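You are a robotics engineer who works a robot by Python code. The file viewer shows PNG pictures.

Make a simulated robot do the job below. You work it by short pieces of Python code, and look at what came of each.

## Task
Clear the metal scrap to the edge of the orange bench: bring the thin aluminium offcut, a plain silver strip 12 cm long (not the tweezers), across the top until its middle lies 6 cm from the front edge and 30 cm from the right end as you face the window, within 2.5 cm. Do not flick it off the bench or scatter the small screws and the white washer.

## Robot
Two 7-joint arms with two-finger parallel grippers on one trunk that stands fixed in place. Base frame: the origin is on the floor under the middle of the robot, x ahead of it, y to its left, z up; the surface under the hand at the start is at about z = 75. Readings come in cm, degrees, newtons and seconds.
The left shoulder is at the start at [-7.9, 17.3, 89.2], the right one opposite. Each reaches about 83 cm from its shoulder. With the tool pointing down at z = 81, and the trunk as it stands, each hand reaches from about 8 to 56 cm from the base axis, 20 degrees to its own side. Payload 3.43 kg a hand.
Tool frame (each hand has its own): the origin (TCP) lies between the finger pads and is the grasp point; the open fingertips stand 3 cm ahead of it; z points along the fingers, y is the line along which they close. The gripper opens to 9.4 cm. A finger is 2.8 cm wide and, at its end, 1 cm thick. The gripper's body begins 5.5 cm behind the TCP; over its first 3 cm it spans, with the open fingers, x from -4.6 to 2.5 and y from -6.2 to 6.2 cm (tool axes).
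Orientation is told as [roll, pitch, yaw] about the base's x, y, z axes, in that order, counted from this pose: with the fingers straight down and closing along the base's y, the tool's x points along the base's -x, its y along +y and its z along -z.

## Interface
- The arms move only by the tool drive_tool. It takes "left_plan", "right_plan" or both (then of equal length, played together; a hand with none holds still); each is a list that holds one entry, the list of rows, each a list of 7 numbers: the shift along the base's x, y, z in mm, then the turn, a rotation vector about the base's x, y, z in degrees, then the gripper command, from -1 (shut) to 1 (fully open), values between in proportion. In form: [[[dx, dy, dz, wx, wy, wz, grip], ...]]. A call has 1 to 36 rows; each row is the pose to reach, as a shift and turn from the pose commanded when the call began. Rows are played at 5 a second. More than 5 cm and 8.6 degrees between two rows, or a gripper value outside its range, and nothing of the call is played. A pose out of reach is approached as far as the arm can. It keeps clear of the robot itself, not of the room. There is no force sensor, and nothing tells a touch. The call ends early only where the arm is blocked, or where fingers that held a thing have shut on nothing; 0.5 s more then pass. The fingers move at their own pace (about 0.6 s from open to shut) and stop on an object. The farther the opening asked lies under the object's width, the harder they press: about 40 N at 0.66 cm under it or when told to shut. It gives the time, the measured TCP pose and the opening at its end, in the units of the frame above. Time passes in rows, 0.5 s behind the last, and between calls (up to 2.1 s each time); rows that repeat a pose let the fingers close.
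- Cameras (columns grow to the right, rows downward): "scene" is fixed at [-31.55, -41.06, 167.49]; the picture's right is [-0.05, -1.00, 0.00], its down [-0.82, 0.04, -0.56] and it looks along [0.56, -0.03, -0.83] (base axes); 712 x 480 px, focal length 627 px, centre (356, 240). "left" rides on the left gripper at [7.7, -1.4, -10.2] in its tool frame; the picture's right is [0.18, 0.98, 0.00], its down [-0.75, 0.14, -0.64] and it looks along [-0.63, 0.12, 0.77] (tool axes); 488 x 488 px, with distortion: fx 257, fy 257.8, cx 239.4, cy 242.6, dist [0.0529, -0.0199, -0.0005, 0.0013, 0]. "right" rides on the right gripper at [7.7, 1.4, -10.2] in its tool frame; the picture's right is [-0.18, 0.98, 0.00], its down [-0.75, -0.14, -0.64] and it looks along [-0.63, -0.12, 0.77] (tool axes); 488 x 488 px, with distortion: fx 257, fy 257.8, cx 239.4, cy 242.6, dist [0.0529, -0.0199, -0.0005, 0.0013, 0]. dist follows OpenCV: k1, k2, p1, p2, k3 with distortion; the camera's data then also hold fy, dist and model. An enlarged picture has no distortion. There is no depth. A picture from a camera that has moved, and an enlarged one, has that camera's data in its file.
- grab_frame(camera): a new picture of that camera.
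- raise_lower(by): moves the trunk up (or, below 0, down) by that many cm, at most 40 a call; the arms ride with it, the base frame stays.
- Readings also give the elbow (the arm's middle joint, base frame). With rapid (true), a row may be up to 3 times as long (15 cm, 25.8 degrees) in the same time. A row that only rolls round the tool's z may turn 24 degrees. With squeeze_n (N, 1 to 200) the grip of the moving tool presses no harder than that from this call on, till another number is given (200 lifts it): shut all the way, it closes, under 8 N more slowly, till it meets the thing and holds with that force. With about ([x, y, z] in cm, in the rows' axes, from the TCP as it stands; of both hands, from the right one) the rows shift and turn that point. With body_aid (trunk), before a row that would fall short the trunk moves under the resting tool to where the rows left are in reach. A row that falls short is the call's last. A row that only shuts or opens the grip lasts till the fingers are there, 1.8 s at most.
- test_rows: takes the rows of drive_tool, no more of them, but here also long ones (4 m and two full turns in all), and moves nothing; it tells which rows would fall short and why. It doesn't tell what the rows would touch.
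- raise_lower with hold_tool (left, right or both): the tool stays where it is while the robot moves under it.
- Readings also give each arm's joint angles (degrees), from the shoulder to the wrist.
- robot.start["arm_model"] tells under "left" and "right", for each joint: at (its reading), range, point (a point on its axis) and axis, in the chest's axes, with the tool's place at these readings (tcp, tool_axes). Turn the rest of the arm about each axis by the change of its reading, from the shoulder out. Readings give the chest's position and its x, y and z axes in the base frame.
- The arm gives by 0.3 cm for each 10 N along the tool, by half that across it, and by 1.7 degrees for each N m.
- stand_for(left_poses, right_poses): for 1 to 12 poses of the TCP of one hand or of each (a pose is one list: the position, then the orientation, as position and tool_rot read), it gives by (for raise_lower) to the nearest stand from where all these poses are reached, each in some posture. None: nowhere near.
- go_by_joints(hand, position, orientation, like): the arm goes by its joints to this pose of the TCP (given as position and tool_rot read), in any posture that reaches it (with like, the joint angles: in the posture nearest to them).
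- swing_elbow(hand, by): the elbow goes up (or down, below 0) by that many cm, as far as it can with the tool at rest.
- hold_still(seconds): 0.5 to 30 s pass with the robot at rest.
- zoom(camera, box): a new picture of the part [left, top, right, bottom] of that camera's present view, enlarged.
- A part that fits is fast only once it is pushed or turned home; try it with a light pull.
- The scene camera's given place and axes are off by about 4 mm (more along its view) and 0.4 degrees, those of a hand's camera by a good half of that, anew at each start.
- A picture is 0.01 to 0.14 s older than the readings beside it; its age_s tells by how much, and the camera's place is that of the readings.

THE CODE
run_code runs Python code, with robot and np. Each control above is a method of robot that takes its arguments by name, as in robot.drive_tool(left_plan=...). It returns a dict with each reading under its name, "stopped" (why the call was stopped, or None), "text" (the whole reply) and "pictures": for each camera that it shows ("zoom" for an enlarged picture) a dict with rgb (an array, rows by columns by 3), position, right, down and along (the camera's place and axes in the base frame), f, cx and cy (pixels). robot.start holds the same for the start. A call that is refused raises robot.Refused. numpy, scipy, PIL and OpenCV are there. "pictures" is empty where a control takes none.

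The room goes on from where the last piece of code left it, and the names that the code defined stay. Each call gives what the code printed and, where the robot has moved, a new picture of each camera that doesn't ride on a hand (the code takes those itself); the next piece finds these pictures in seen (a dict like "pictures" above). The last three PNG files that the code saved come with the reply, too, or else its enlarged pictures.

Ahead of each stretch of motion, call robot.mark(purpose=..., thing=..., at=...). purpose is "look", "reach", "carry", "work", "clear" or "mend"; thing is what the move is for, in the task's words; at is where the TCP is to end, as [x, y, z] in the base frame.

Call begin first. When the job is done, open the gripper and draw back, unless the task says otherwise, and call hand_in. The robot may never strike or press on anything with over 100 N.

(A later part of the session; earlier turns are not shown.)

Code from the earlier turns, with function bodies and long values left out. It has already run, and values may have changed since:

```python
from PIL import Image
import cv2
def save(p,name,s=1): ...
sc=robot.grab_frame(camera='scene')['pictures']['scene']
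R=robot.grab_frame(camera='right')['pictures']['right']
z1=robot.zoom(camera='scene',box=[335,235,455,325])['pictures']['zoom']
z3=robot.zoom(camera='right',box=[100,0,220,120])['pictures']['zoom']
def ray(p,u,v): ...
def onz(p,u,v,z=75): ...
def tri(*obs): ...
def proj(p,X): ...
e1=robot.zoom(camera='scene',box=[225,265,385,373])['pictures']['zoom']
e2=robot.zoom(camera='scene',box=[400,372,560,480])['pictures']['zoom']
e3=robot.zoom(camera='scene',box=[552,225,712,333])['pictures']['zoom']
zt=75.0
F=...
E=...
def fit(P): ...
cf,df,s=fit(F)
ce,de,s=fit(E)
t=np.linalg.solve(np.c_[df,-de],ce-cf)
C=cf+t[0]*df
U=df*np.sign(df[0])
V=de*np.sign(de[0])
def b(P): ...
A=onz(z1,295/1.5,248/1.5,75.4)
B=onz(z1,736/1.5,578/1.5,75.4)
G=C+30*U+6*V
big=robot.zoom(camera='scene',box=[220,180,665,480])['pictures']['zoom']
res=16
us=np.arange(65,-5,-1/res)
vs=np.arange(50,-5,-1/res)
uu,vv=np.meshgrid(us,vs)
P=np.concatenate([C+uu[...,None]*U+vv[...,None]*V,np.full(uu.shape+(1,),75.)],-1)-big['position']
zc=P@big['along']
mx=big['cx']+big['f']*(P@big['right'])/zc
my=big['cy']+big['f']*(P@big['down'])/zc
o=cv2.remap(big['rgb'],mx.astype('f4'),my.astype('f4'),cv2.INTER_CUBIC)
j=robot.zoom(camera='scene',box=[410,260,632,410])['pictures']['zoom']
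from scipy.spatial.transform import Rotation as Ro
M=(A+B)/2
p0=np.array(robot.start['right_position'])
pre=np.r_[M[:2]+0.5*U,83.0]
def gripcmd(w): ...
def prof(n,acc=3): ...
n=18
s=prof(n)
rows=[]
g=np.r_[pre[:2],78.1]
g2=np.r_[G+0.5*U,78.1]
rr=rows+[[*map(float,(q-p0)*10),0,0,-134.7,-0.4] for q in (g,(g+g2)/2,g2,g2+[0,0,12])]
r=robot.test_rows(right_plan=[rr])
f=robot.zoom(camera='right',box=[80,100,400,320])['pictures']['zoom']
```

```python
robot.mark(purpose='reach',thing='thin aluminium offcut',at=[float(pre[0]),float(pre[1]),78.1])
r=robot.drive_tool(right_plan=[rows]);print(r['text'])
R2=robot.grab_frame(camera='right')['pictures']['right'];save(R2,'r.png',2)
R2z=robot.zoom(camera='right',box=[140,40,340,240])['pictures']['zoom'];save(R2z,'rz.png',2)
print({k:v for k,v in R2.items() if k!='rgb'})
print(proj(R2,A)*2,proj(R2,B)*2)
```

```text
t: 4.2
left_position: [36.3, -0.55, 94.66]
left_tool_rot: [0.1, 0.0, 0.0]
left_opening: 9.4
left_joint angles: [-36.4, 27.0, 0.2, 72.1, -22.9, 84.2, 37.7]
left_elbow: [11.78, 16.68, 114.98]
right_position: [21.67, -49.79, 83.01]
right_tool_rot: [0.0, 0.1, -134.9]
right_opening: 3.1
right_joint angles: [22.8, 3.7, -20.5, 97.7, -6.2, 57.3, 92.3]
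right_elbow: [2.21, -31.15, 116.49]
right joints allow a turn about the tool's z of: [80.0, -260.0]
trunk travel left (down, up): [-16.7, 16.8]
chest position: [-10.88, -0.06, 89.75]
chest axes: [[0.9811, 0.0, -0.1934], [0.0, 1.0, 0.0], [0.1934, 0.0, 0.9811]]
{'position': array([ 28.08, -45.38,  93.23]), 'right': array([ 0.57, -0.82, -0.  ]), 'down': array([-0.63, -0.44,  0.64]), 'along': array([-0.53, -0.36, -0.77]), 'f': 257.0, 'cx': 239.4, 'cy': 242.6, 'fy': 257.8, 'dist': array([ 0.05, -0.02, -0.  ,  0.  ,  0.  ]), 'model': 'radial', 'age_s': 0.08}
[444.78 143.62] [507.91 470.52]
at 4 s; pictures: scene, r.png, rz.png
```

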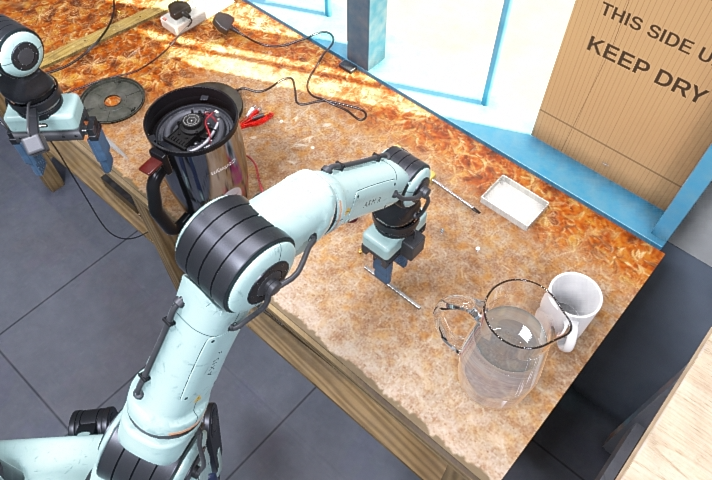

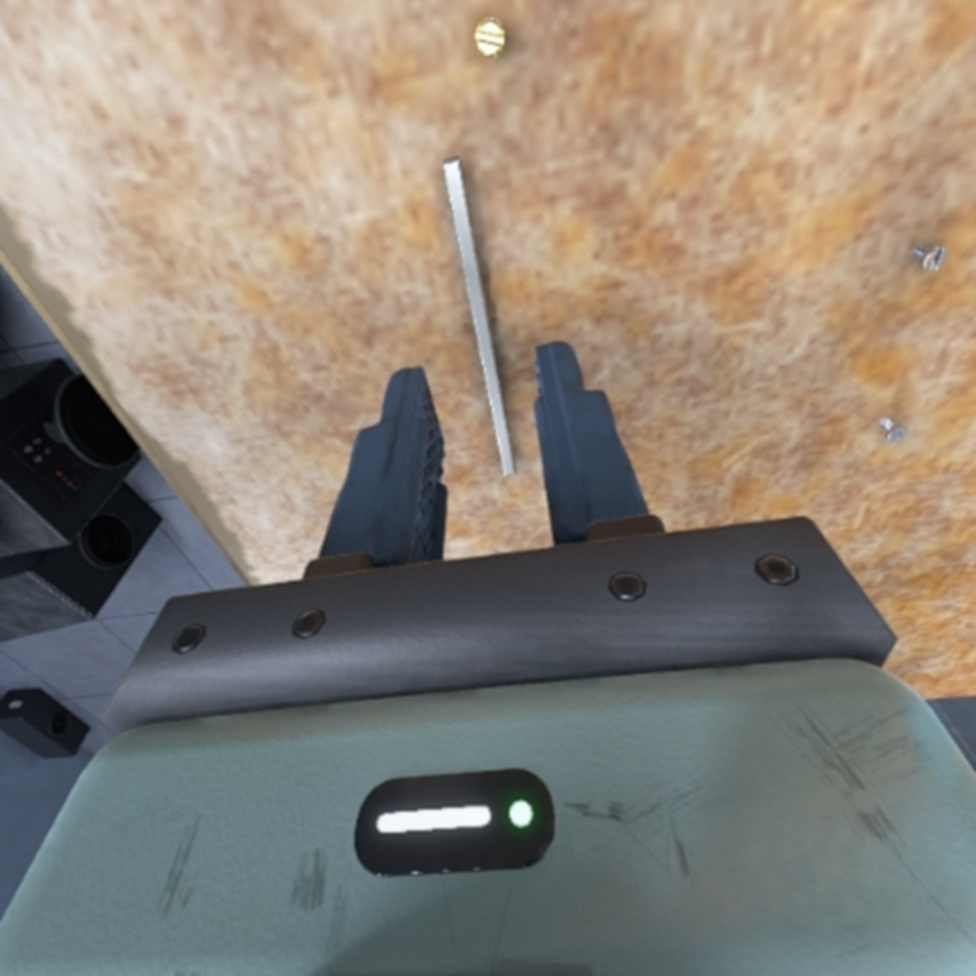

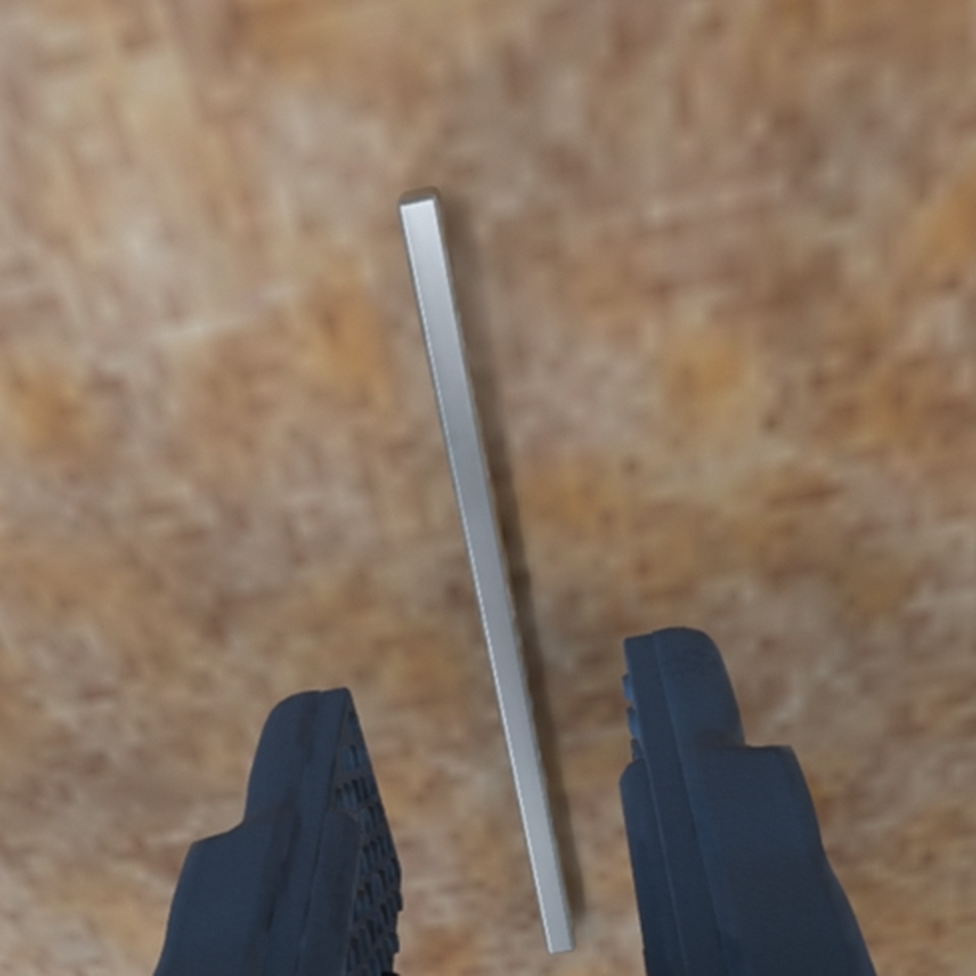

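```python
for z in (75.0,75.2,75.4,75.6,75.8):
    a=onz(R2z,417/2,200/2,z);c=onz(R2z,562/2,952/2,z)
    w=np.linalg.norm(onz(R2z,398/2,205/2,z)-onz(R2z,436/2,197/2,z))
    print(z,a,c,np.linalg.norm(a-c),w,b(a),b(c))
print('end',tri((R2z,417/2,200/2),(z3,408/1.5,208/1.5)))
print('end',tri((R2z,417/2,200/2),(z3,408/1.5,208/1.5),(z1,295/1.5,248/1.5)))
print('end B',tri((R2z,562/2,952/2),(z1,736/1.5,578/1.5)))
print('brass',tri((R2,490/2,37/2),(z3,488/1.5,391/1.5)),tri((R2,490/2,37/2),(z3,488/1.5,391/1.5),(z1,256/1.5,125/1.5)))
def ortho(p,ur,vr,z,res=20):
    us=np.arange(ur[1],ur[0],-1/res);vs=np.arange(vr[1],vr[0],-1/res)
    uu,vv=np.meshgrid(us,vs)
    P=np.concatenate([C+uu[...,None]*U+vv[...,None]*V,np.full(uu.shape+(1,),z)],-1)-p['position']
    zc=P@p['along'];x=(P@p['right'])/zc;y=(P@p['down'])/zc
    if p.get('dist') is not None:
        k1,k2,p1,p2,k3=p['dist'];r2=x*x+y*y;k=1+k1*r2+k2*r2*r2
        x,y=x*k+2*p1*x*y+p2*(r2+2*x*x),y*k+p1*(r2+2*y*y)+2*p2*x*y
    return cv2.remap(p['rgb'],(p['cx']+p['f']*x).astype('f4'),(p['cy']+p.get('fy',p['f'])*y).astype('f4'),cv2.INTER_CUBIC)
def hp(im):
    g=im[...,2].astype('f4');return cv2.GaussianBlur(g,(0,0),2)-cv2.GaussianBlur(g,(0,0),15)
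for ur,vr in (((31,37),(18,26)),((28,33),(22,29)),((38,42),(11,16)),((35,39),(20,28))):
  for z in (74.6,75,75.4):
    a=hp(ortho(R,(ur[0]-1,ur[1]+1),(vr[0]-1,vr[1]+1),z));c=hp(ortho(R2,ur,vr,z))
    m=cv2.matchTemplate(a,c,cv2.TM_CCOEFF_NORMED);_,mx,_,loc=cv2.minMaxLoc(m);print(ur,vr,z,round(mx,2),(np.array(loc)-20)/20)
# front edge from hand camera
for uv in ((0,248),(120,412),(248,583)): print(b(onz(R2,uv[0]/2,uv[1]/2,75)))
print(b(r['right_position']))
f=robot.zoom(camera='scene',box=[335,230,455,320])['pictures']['zoom'];save(f,'f.png',1.5)
tp=np.array(r['right_position'])
for dv in (-1.55,-2.55,1.55): print(proj(f,np.r_[tp[:2]+dv*V,tp[2]-3])*1.5, proj(R2z,np.r_[tp[:2]+dv*V,tp[2]-3])*2)
```

```text
75.0 [ 25.39 -46.13  75.  ] [ 16.82 -54.77  75.  ] 12.169402856200302 0.4828044504148782 [37.19 15.82] [25.02 15.81]
75.2 [ 25.42 -46.12  75.2 ] [ 16.94 -54.67  75.2 ] 12.035893225303969 0.4775076380131756 [37.22 15.84] [25.18 15.82]
75.4 [ 25.45 -46.11  75.4 ] [ 17.06 -54.56  75.4 ] 11.90238359440764 0.47221082561148053 [37.25 15.85] [25.34 15.84]
75.6 [ 25.48 -46.11  75.6 ] [ 17.19 -54.46  75.6 ] 11.768873963511318 0.46691401320977793 [37.27 15.87] [25.5  15.85]
75.8 [ 25.5 -46.1  75.8] [ 17.31 -54.36  75.8 ] 11.635364332614992 0.4616172008080829 [37.3  15.88] [25.66 15.87]
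end (array([ 25.39, -46.06,  73.95]), [np.float64(0.19293715209336695), np.float64(0.19293715209337434)])
end (array([ 25.54, -45.81,  75.58]), [np.float64(0.3056349682851002), np.float64(0.22771162385669455), np.float64(0.09500660399854335)])
end B (array([ 17.15, -54.41,  75.55]), [np.float64(0.07385160422738199), np.float64(0.07385160422738192)])
brass (array([ 28.42, -45.49,  73.68]), [np.float64(0.12269975554589853), np.float64(0.12269975554590186)]) (array([ 28.36, -45.17,  76.13]), [np.float64(0.34434286853670826), np.float64(0.21755087552121832), np.float64(0.1463698389110061)])
(31, 37) (18, 26) 74.6 0.96 [-0.3  0.2]
(31, 37) (18, 26) 75 0.96 [-0.3  0.2]
(31, 37) (18, 26) 75.4 0.94 [-0.3   0.25]
(28, 33) (22, 29) 74.6 0.95 [-0.3  0.2]
(28, 33) (22, 29) 75 0.95 [-0.25  0.15]
(28, 33) (22, 29) 75.4 0.93 [-0.2   0.15]
(38, 42) (11, 16) 74.6 0.23 [-0.4   0.15]
(38, 42) (11, 16) 75 0.22 [-0.45  0.25]
(38, 42) (11, 16) 75.4 0.21 [-0.45  0.4 ]
(35, 39) (20, 28) 74.6 0.47 [-0.3  0.2]
(35, 39) (20, 28) 75 0.47 [-0.35  0.2 ]
(35, 39) (20, 28) 75.4 0.45 [-0.35  0.2 ]
[37.48  0.76]
[31.18  0.66]
[20.2   0.66]
[31.98 15.75]
[459.26 376.26] [363.74 789.68]
[427.44 408.07] [284.39 802.83]
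[556.27 279.29] [618.01 747.52]
at 4 s; pictures: f.png
```

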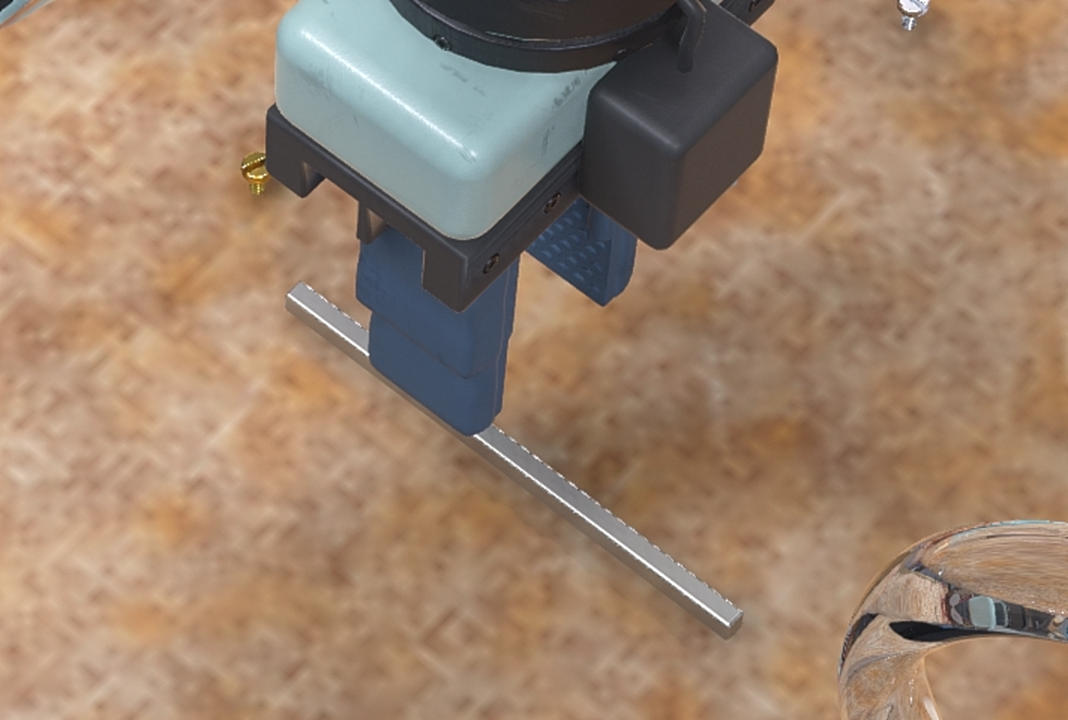

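```python
from scipy.optimize import least_squares
views={'S':big,'R':R,'R2':R2}
def hp2(im):
    g=im[...,2].astype('f4');return cv2.GaussianBlur(g,(0,0),2.5)-cv2.GaussianBlur(g,(0,0),12)
def subpix(m):
    _,mx,_,(x,y)=cv2.minMaxLoc(m)
    if x in (0,m.shape[1]-1) or y in (0,m.shape[0]-1): return 0,0,0
    dx=(m[y,x-1]-m[y,x+1])/(2*(m[y,x-1]-2*mx+m[y,x+1]));dy=(m[y-1,x]-m[y+1,x])/(2*(m[y-1,x]-2*mx+m[y+1,x]))
    return mx,x+dx,y+dy
W=lambda u,v,z=75.:np.r_[C+u*U+v*V,z]
tracks=[]
for u in np.arange(16,58,2.5):
  for v in np.arange(3,44,2.5):
    ref=hp2(ortho(big,(u-1.5,u+1.5),(v-1.5,v+1.5),75.))
    if ref.std()<1: continue
    t={'S':proj(big,W(u,v))}
    for k in ('R','R2'):
        px=proj(views[k],W(u,v))
        if not(10<px[0]<478 and 10<px[1]<330): continue
        m=cv2.matchTemplate(hp2(ortho(views[k],(u-2.7,u+2.7),(v-2.7,v+2.7),75.)),ref,cv2.TM_CCOEFF_NORMED)
        mx,x,y=subpix(m)
        if mx>0.82: t[k]=proj(views[k],W(u-(x-24)/20,v-(y-24)/20))
    if len(t)>1: tracks.append(t)
print(len(tracks),sum('R' in t for t in tracks),sum('R2' in t for t in tracks))
def adj(p,x):
    Mx=np.c_[p['right'],p['down'],p['along']];q=dict(p)
    q['position']=p['position']+Mx@x[:3];M2=Mx@Ro.from_rotvec(np.radians(x[3:6])).as_matrix()
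    q['right'],q['down'],q['along']=M2.T;return q
def res(x):
    P={'S':adj(big,x[:6]),'R':adj(R,x[6:12]),'R2':adj(R2,x[6:12])};z=x[12];o=[]
    for t in tracks:
        a=onz(P['S'],*t['S'],z)
        for k in ('R','R2'):
            if k in t:o+=list((onz(P[k],*t[k],z)-a)[:2]/0.05)
    return np.r_[o,x[:6]/np.array([.3,.3,.6,.3,.3,.3]),x[6:12]/np.array([.17,.17,.3,.17,.17,.17])]
sol=least_squares(res,np.r_[np.zeros(12),75.],loss='soft_l1');x=sol.x
print(x,np.sqrt(np.mean(sol.fun**2))*0.05,np.sqrt(np.diag(np.linalg.inv(sol.jac.T@sol.jac))))
Sx=x[:6];Hx=x[6:12];zt=x[12]
print('A',tri((adj(R2z,Hx),417/2,200/2),(adj(z3,Hx),408/1.5,208/1.5),(adj(z1,Sx),295/1.5,248/1.5)))
print('B',tri((adj(R2z,Hx),562/2,952/2),(adj(z1,Sx),736/1.5,578/1.5)))
ft,e=tri((adj(R2z,Hx),625/2,640/2),(adj(f,Sx),603/1.5,305/1.5));print('fingertip',ft,e,b(ft))
for uv in ((0,248),(120,412),(248,583)): print(b(onz(adj(R2,Hx),uv[0]/2,uv[1]/2,zt)))
F2=np.array([onz(adj(p,Sx),u/1.5,v/1.5,zt) for p,u,v in ((e1,195,160),(e1,500,418),(e1,855,718),(e2,2,268),(e2,540,718))])
E2=np.array([onz(adj(p,Sx),u/1.5,v/1.5,zt) for p,u,v in ((e2,677,718),(e2,1066,182),(e3,376,718),(e3,756,193))])
print([b(q) for q in F2],[b(q) for q in E2])
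ez=robot.zoom(camera='right',box=[0,100,160,260])['pictures']['zoom'];save(ez,'ez.png',2)
```

```text
104 77 48
[-0.19  0.09  0.79 -0.14  0.23 -0.04 -0.16 -0.   -0.26 -0.14  0.05 -0.06
 74.75] 0.10201590301855464 [0.22 0.19 0.28 0.09 0.12 0.13 0.04 0.15 0.18 0.1  0.11 0.12 0.23]
A (array([ 25.43, -45.92,  75.2 ]), [np.float64(0.033813952130229634), np.float64(0.06868582700252712), np.float64(0.05447947309599701)])
B (array([ 16.91, -54.51,  75.36]), [np.float64(0.00891297500266349), np.float64(0.008912975002638575)])
fingertip [ 23.09 -51.61  77.35] [np.float64(0.6648427291389558), np.float64(0.6648427291389476)] [31.68 18.05]
[37.56  0.21]
[31.09  0.1 ]
[19.8   0.09]
[array([48.51,  0.12]), array([37.72,  0.09]), array([26.16,  0.06]), array([16.74,  0.06]), array([2.1, 0.1])] [array([-0.07,  2.03]), array([-0.1 , 17.66]), array([-0.14, 32.5 ]), array([-0.16, 52.76])]
at 4 s; pictures: ez.png
```

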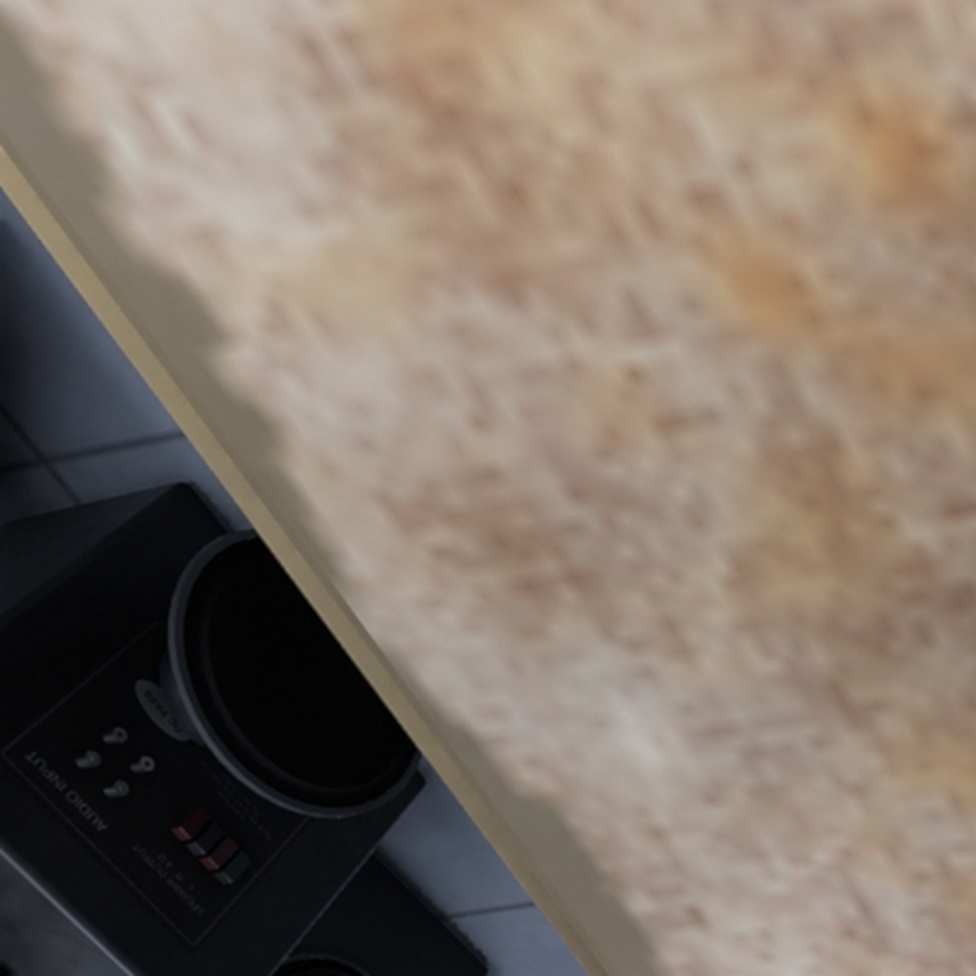

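```python
f3=robot.zoom(camera='right',box=[80,100,400,320])['pictures']['zoom']
for z in (79.8,80,80.2,80.4):
    a=onz(f3,243/2,432/2,z);c=onz(f3,752/2,340/2,z);d=onz(R2z,347/2,688/2,z);e=onz(R2z,625/2,640/2,z)
    print(z,np.linalg.norm(a-c),np.linalg.norm(d-e),b(a),b(c),b(d),b(e))
for uv in ((0,145),(0,186),(590,975),(615,975)): print(b(onz(adj(ez,Hx),uv[0]/2,uv[1]/2,zt)))
zz=robot.zoom(camera='scene',box=[395,290,440,320])['pictures']['zoom'];save(zz,'zz.png',1.5)
print(proj(zz,B)*1.5,proj(zz,B-[0,0,.4])*1.5,proj(zz,B-np.r_[0.25*V,0])*1.5,proj(zz,B-np.r_[0.25*V,0.4])*1.5)
```

```text
79.8 9.410983194551532 3.2453195139861792 [33.19 11.24] [33.23 20.65] [33.22 14.31] [33.21 17.55]
80 9.270834524491196 3.1969901094592084 [33.29 11.33] [33.33 20.6 ] [33.32 14.35] [33.31 17.55]
80.2 9.130685854430856 3.148660704932237 [33.38 11.42] [33.42 20.55] [33.41 14.39] [33.4  17.54]
80.4 8.990537184370519 3.100331300405261 [33.48 11.51] [33.52 20.5 ] [33.51 14.44] [33.5  17.54]
[37.68  0.19]
[37.3  -0.15]
[24.79 -0.1 ]
[24.71  0.3 ]
[599.57 413.47] [594.73 440.62] [577.34 437.25] [572.57 464.35]
at 4 s; pictures: zz.png
```

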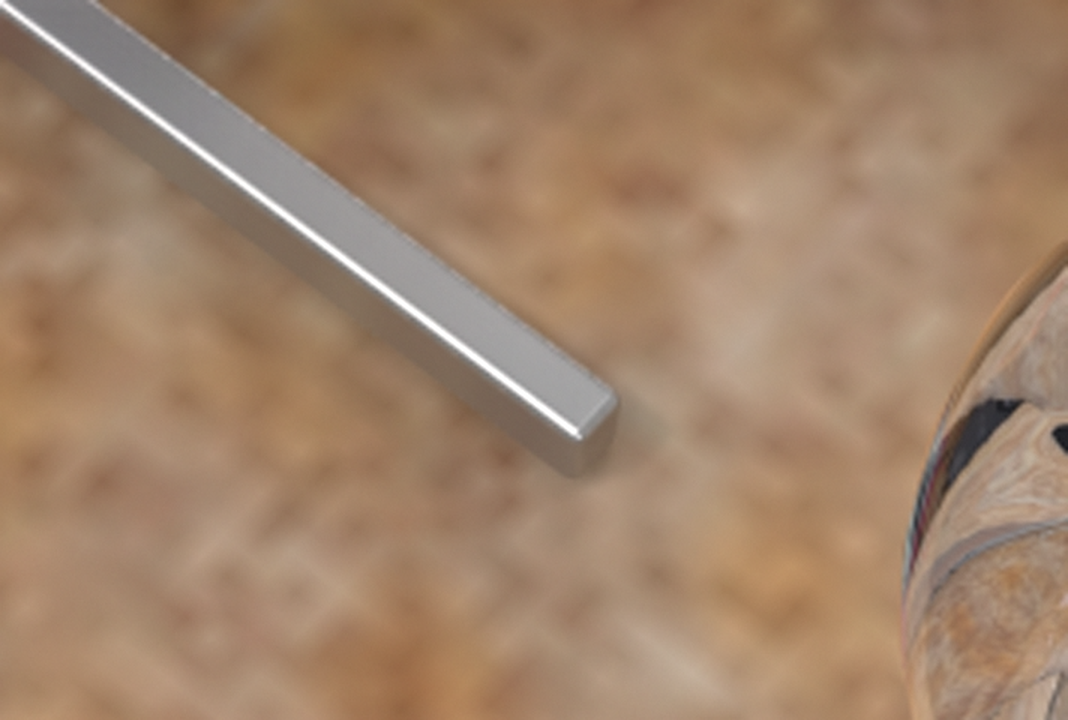

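```python
d=np.r_[-0.13*V-0.2*U,-4.9]*10
robot.mark(purpose='reach',thing='thin aluminium offcut',at=[float(q) for q in pre+d/10])
s=prof(6,2.5)
rows=[[*map(float,d*si),0,0,0,float(gripcmd(3.0-1.0*si))] for si in s]
r=robot.drive_tool(right_plan=[rows]);print(r['stopped'],r['right_position'],r['right_tool_rot'],r['right_opening'])
R3=robot.grab_frame(camera='right')['pictures']['right'];save(R3,'r.png',2)
R3z=robot.zoom(camera='right',box=[180,130,300,250])['pictures']['zoom'];save(R3z,'rz.png',2)
f=robot.zoom(camera='scene',box=[335,230,455,320])['pictures']['zoom'];save(f,'f.png',1.5)
for ur,vr in (((33,37),(18,24)),((32,37),(7,13))):
  for z in (74.6,74.8,75,75.2,75.4):
    a=hp2(ortho(adj(R2,Hx),(ur[0]-1,ur[1]+1),(vr[0]-1,vr[1]+1),z));c=hp2(ortho(adj(R3,Hx),ur,vr,z))
    mx,xx,yy=subpix(cv2.matchTemplate(a,c,cv2.TM_CCOEFF_NORMED));print(ur,vr,z,round(mx,2),(np.array([xx,yy])-20)/20)
```

```text
None [21.38, -49.77, 78.11] [-0.1, 0.1, -134.9] 2.11
(33, 37) (18, 24) 74.6 0.93 [0.03 0.06]
(33, 37) (18, 24) 74.8 0.92 [0.05 0.05]
(33, 37) (18, 24) 75 0.91 [0.07 0.03]
(33, 37) (18, 24) 75.2 0.91 [0.1  0.01]
(33, 37) (18, 24) 75.4 0.9 [ 0.12 -0.  ]
(32, 37) (7, 13) 74.6 0.97 [0.06 0.13]
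(32, 37) (7, 13) 74.8 0.97 [0.08 0.15]
(32, 37) (7, 13) 75 0.97 [0.09 0.18]
(32, 37) (7, 13) 75.2 0.97 [0.11 0.21]
(32, 37) (7, 13) 75.4 0.97 [0.13 0.23]
at 6 s; pictures: scene, r.png, rz.png, f.png
```

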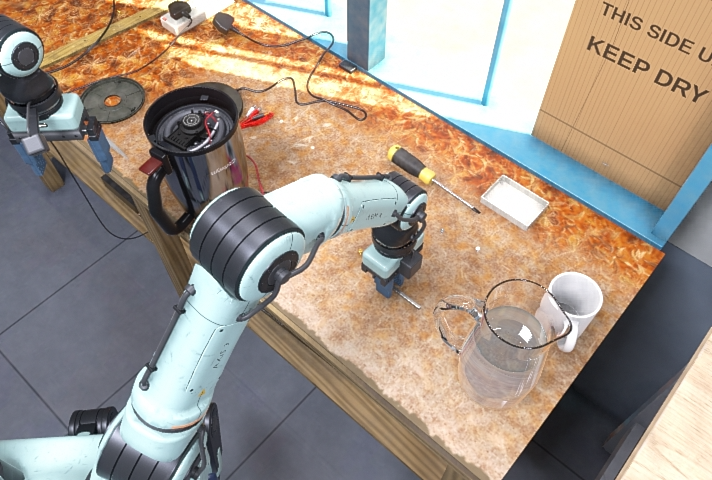

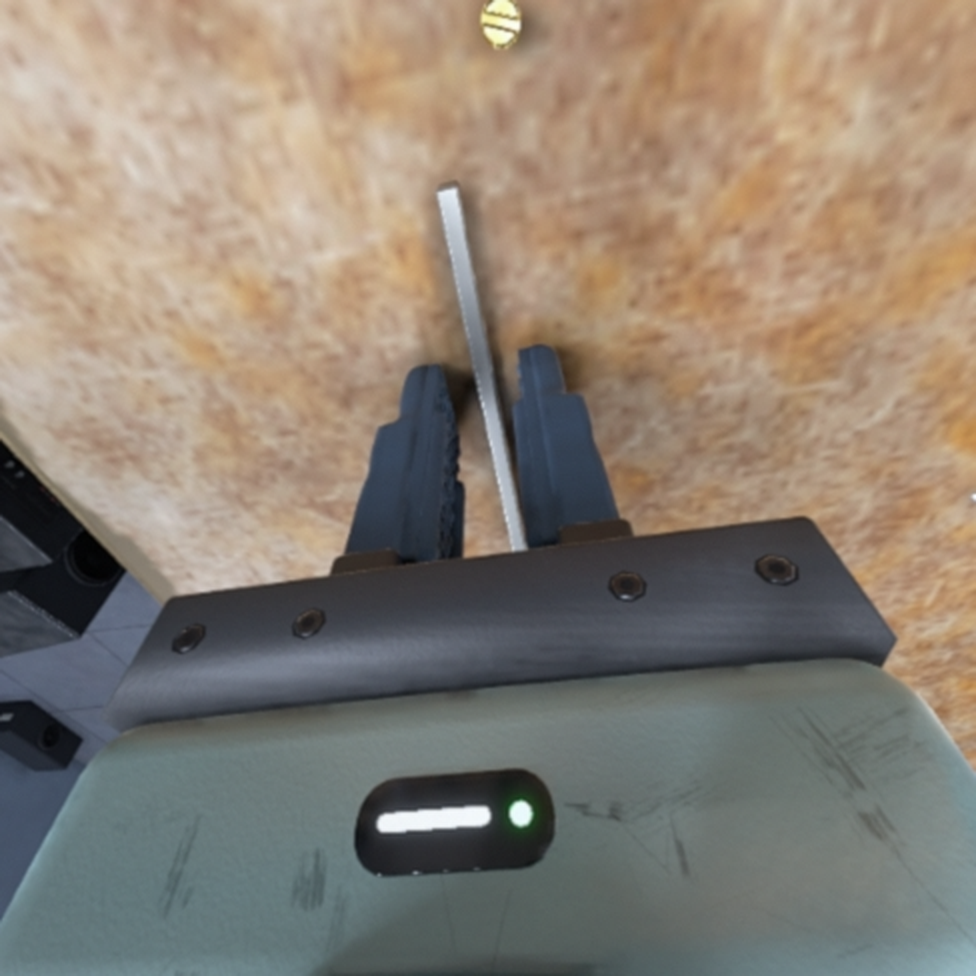

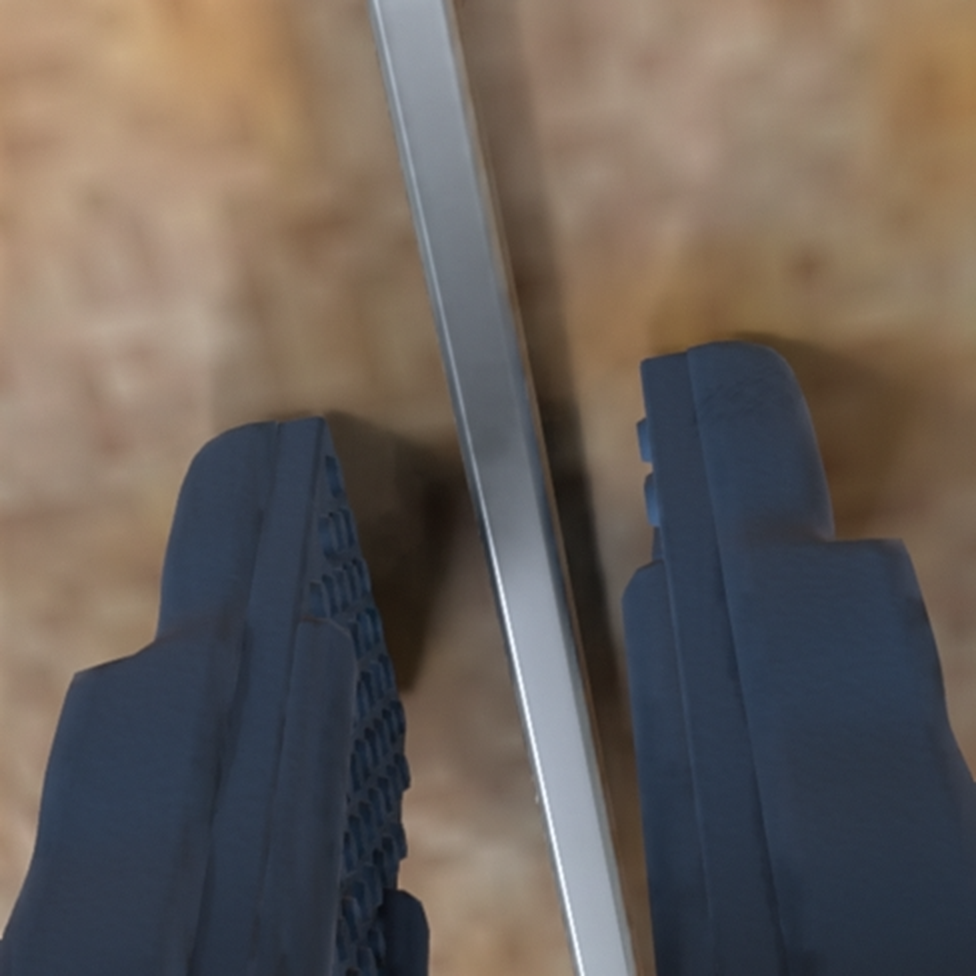

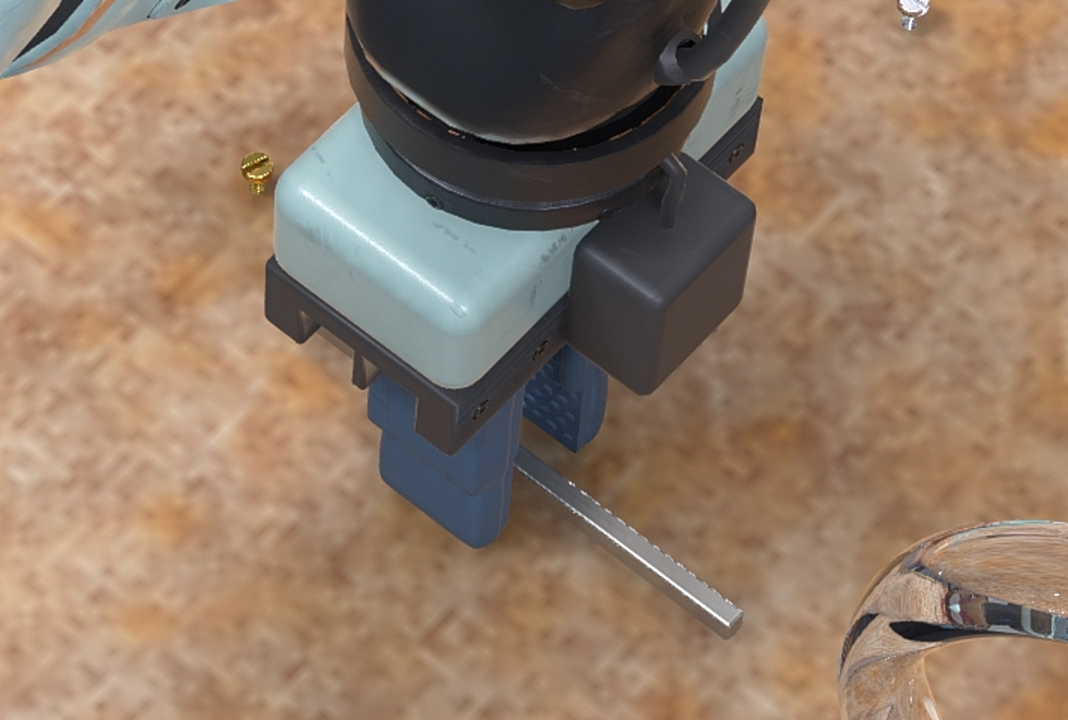

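```python
f=robot.zoom(camera='scene',box=[380,272,425,302])['pictures']['zoom'];save(f,'f.png',1.5)
for z in (75.4,75.2,75.0,74.8):
    print(z,proj(f,W(30.5,15.79+1.07,z))*1.5)
a=onz(R3z,324/2,417/2,75.1);c=onz(R3z,641/2,360/2,75.1);m=onz(R3z,489/2,400/2,75.4);print(b(a),b(c),b(m))
```

```text
75.4 [507.   335.37]
75.2 [505.32 349.46]
75.0 [503.66 363.5 ]
74.8 [502.  377.5]
[33.18 14.77] [33.19 16.96] [33.24 15.93]
at 6 s; pictures: f.png
```

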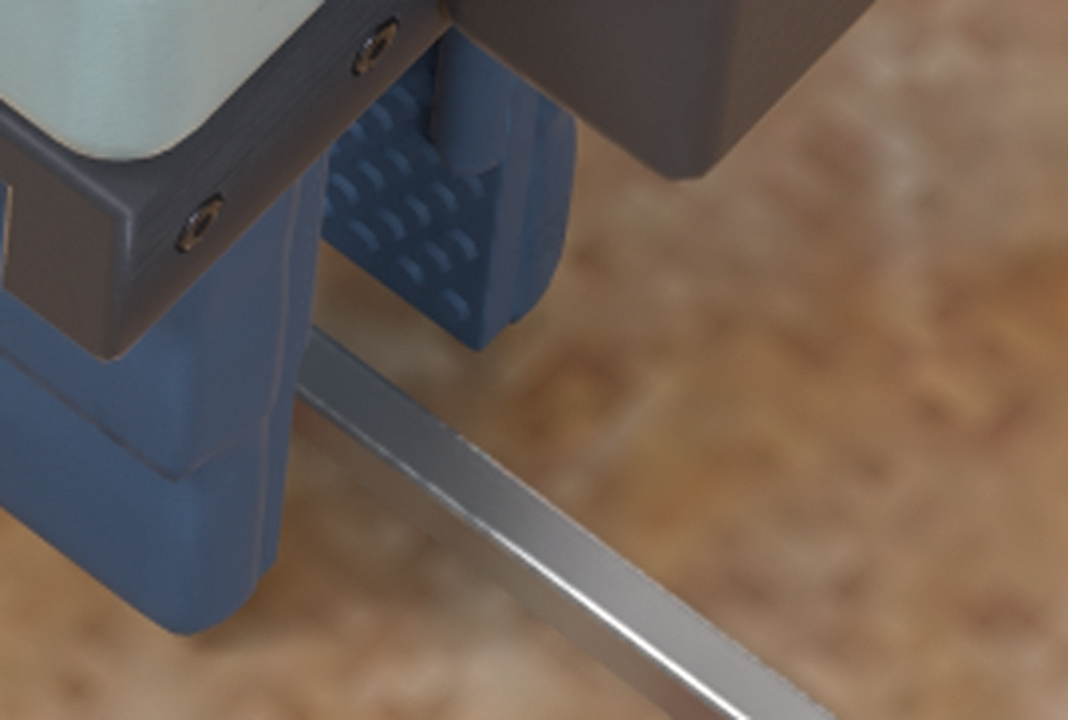

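```python
tp=np.array(r['right_position'])
r=robot.drive_tool(right_plan=[[[0,0,0,0,0,0,-1]]],squeeze_n=12);print(r['stopped'],r['right_position'],r['right_tool_rot'],r['right_opening'])
g1=robot.grab_frame(camera='right')['pictures']['right'];save(g1,'g1.png',2)
if 0.15<r['right_opening']<0.9:
    d=np.r_[-1.43*U-9.75*V,0]*10
    robot.mark(purpose='carry',thing='thin aluminium offcut',at=[float(q) for q in tp+d/10])
    rows=[[*map(float,d*si),0,0,0,-1] for si in prof(11,3)]
    r=robot.drive_tool(right_plan=[rows]);print(r['stopped'],r['right_position'],r['right_tool_rot'],r['right_opening'],b(r['right_position']))
    R4=robot.grab_frame(camera='right')['pictures']['right'];save(R4,'r.png',2)
    f=robot.zoom(camera='scene',box=[280,250,460,370])['pictures']['zoom'];save(f,'f.png',1.5)
```

```text
None [21.37, -49.77, 78.09] [-0.1, 0.0, -134.9] 0.46
None [13.58, -43.95, 78.03] [-0.1, 0.0, -134.9] 0.47 [30.45  5.9 ]
at 10 s; pictures: scene, g1.png, r.png, f.png
```

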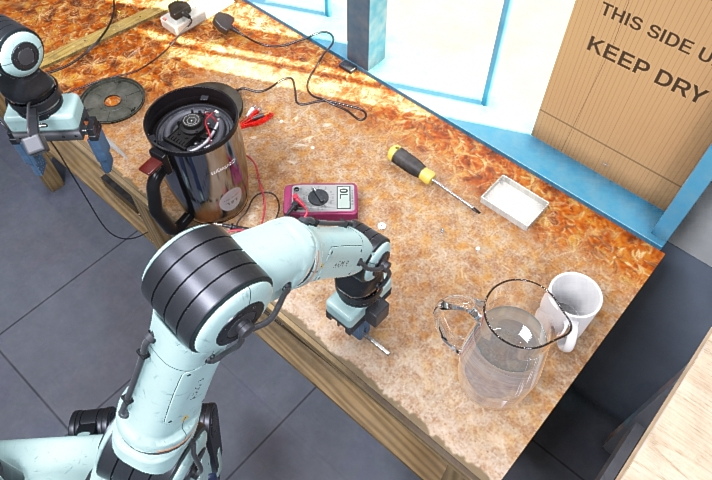

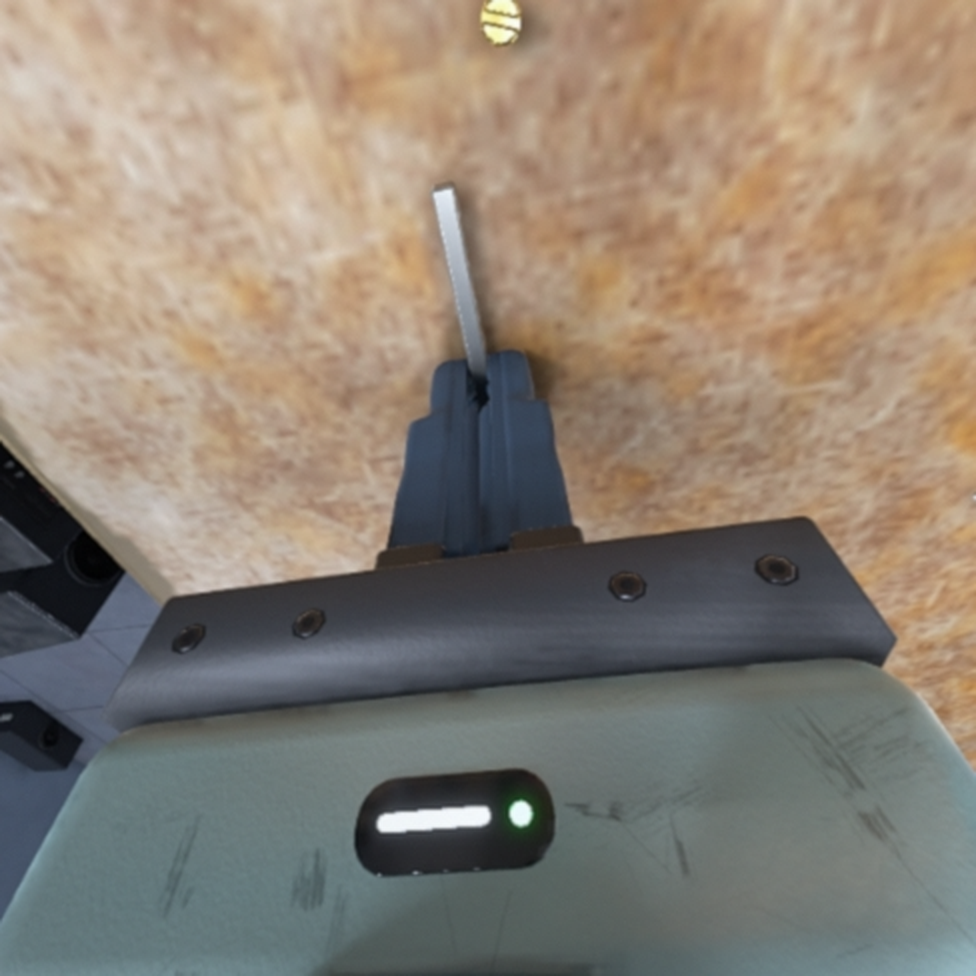

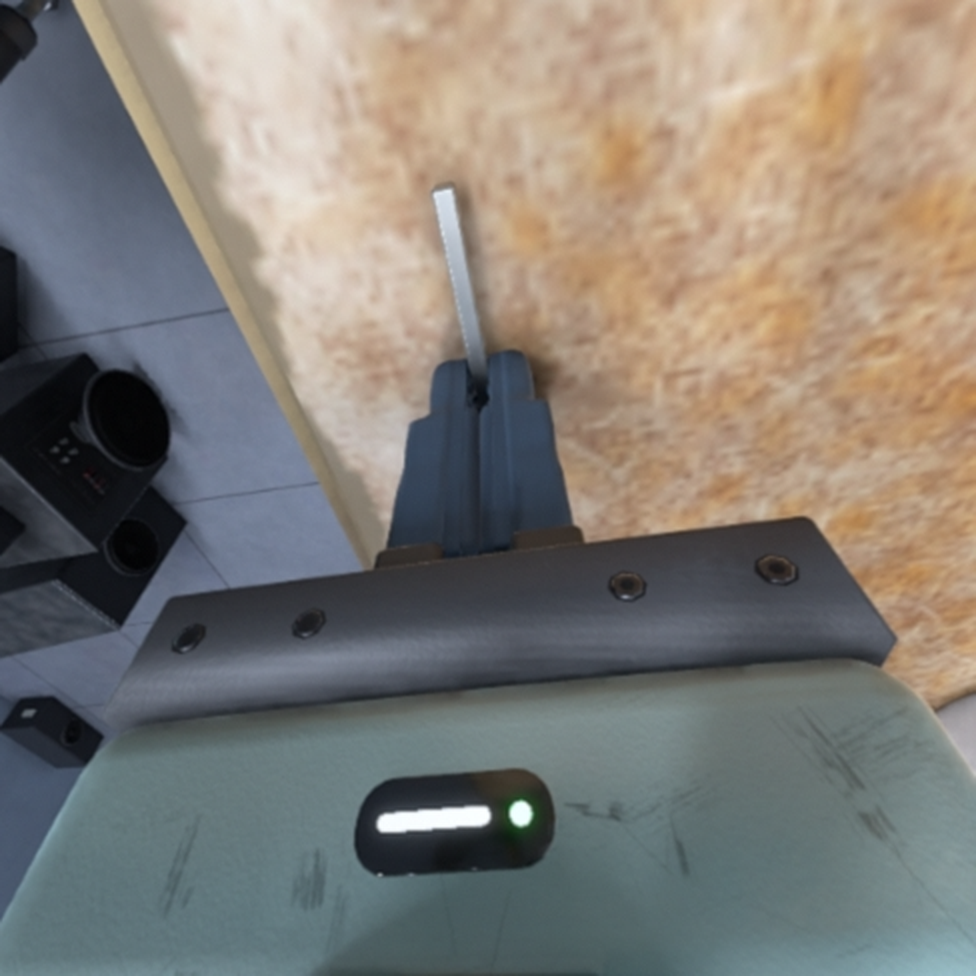

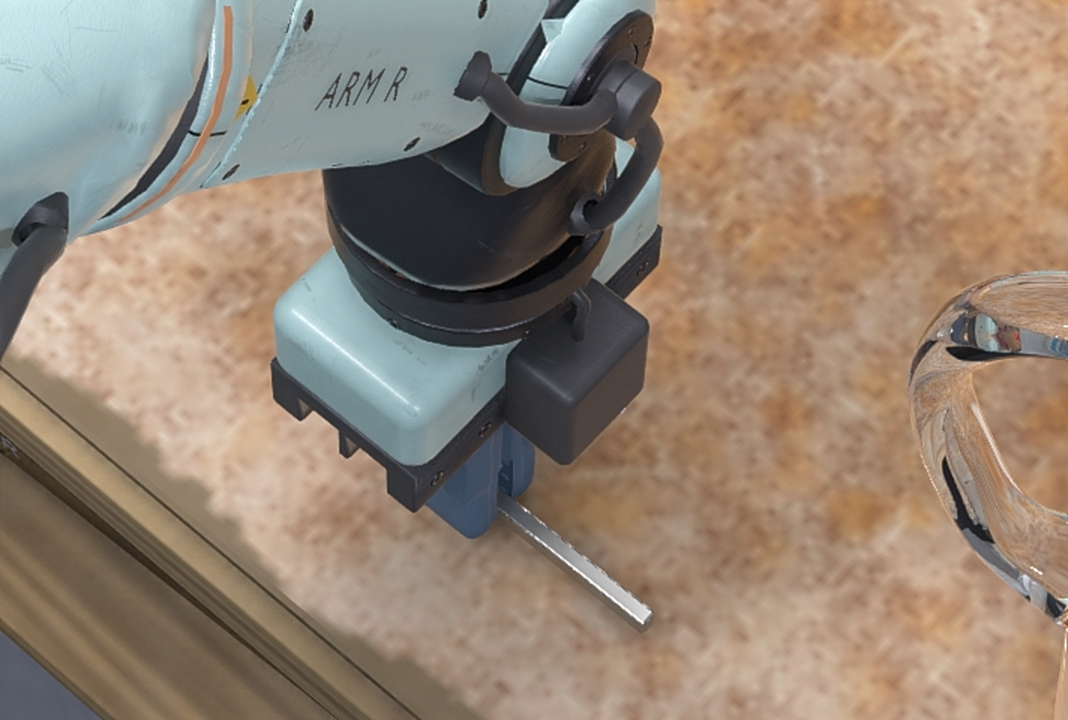

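```python
eB=b(onz(f,645/1.5,615/1.5,75.4));eA=b(onz(adj(R4,Hx),443/2,189/2,75.3));mid=(eA+eB)/2
print(eA,eB,mid,b(onz(adj(R4,Hx),228/2,308/2,zt)))
if np.linalg.norm(mid-[30,6])<1:
    tp=np.array(r['right_position'])
    robot.mark(purpose='clear',thing='thin aluminium offcut',at=[float(q) for q in tp+[0,0,16]])
    rows=[[0,0,0,0,0,0,gripcmd(2.5)]]+[[0,0,float(160*si),0,0,0,float(min(1,gripcmd(2.5+6.9*si)))] for si in prof(8,3)]
    t=robot.test_rows(right_plan=[rows])['text'];print(t)
    if 'every row is in reach' in t:
        r=robot.drive_tool(right_plan=[rows]);print(r['stopped'],r['right_position'],r['right_tool_rot'],r['right_opening'])
        R5=robot.grab_frame(camera='right')['pictures']['right'];save(R5,'r.png',2)
        f=robot.zoom(camera='scene',box=[280,250,460,370])['pictures']['zoom'];save(f,'f.png',1.5)
```

```text
[36.09  6.02] [24.25  6.05] [30.17  6.04] [34.34 -0.32]
every row is in reach
None [13.58, -43.94, 94.05] [0.1, 0.0, -134.5] 9.34
at 12 s; pictures: scene, r.png, f.png
```

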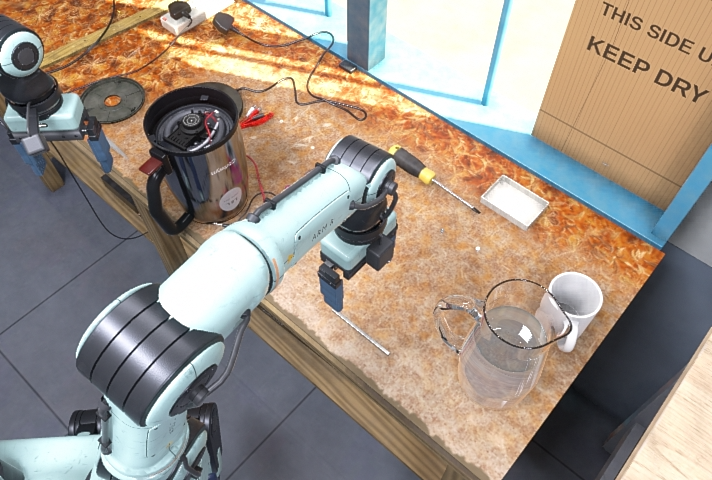

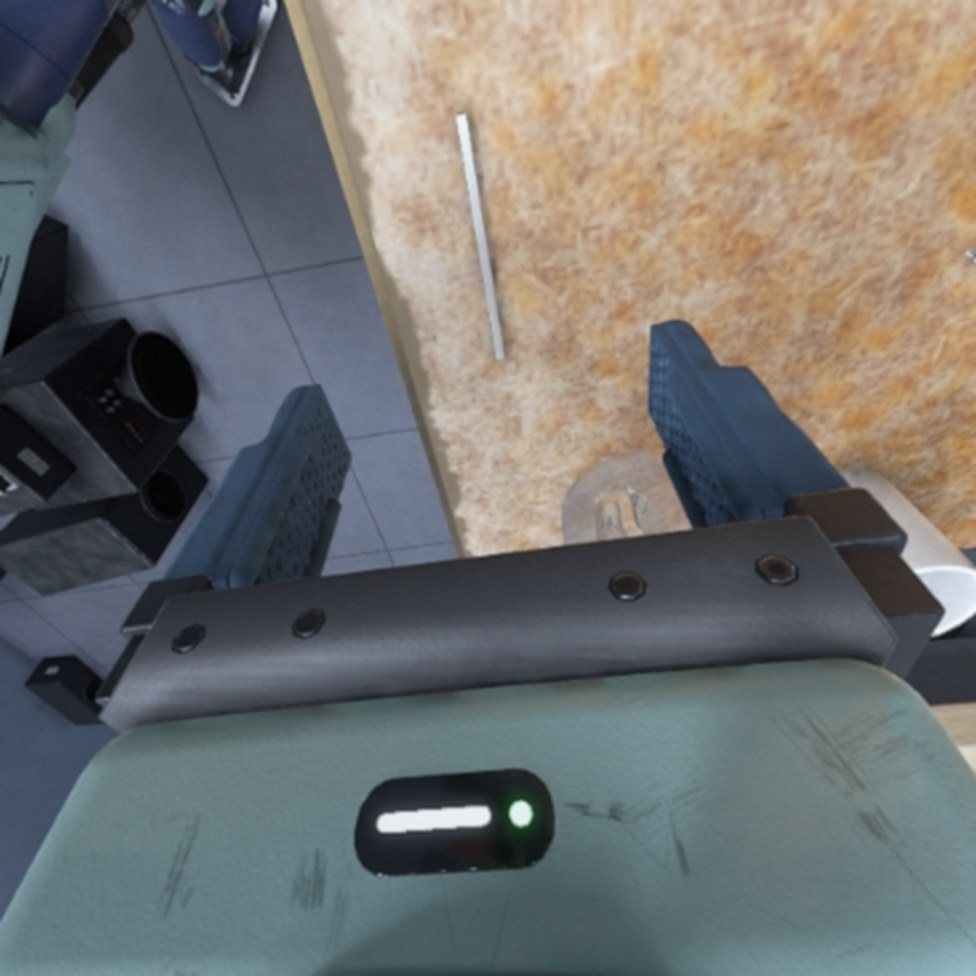

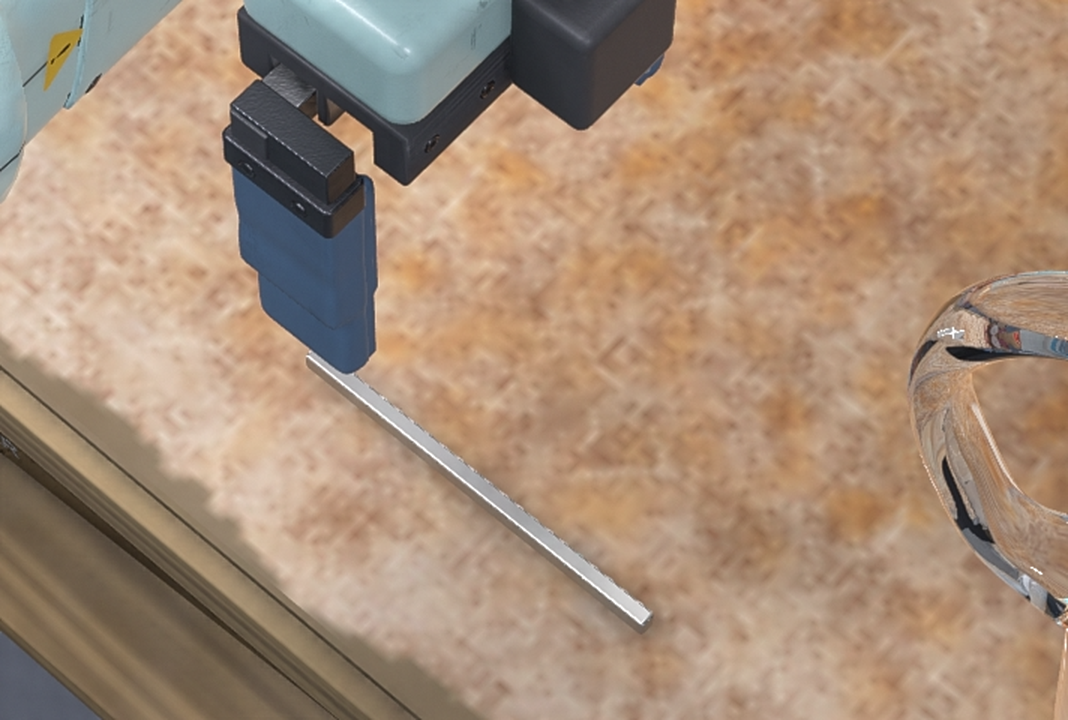

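```python
print((b(onz(f,311/1.5,353/1.5,75.5))+b(onz(f,646/1.5,617/1.5,75.5)))/2)
q=adj(R5,Hx);print((b(onz(q,461/2,114/2,75.3))+b(onz(q,500/2,359/2,75.3)))/2)
```

```text
[30.2   5.93]
[30.1   6.04]
at 12 s; pictures: none, as the robot has not moved
```

Request:
hand_in()

```text
Handed in.
```

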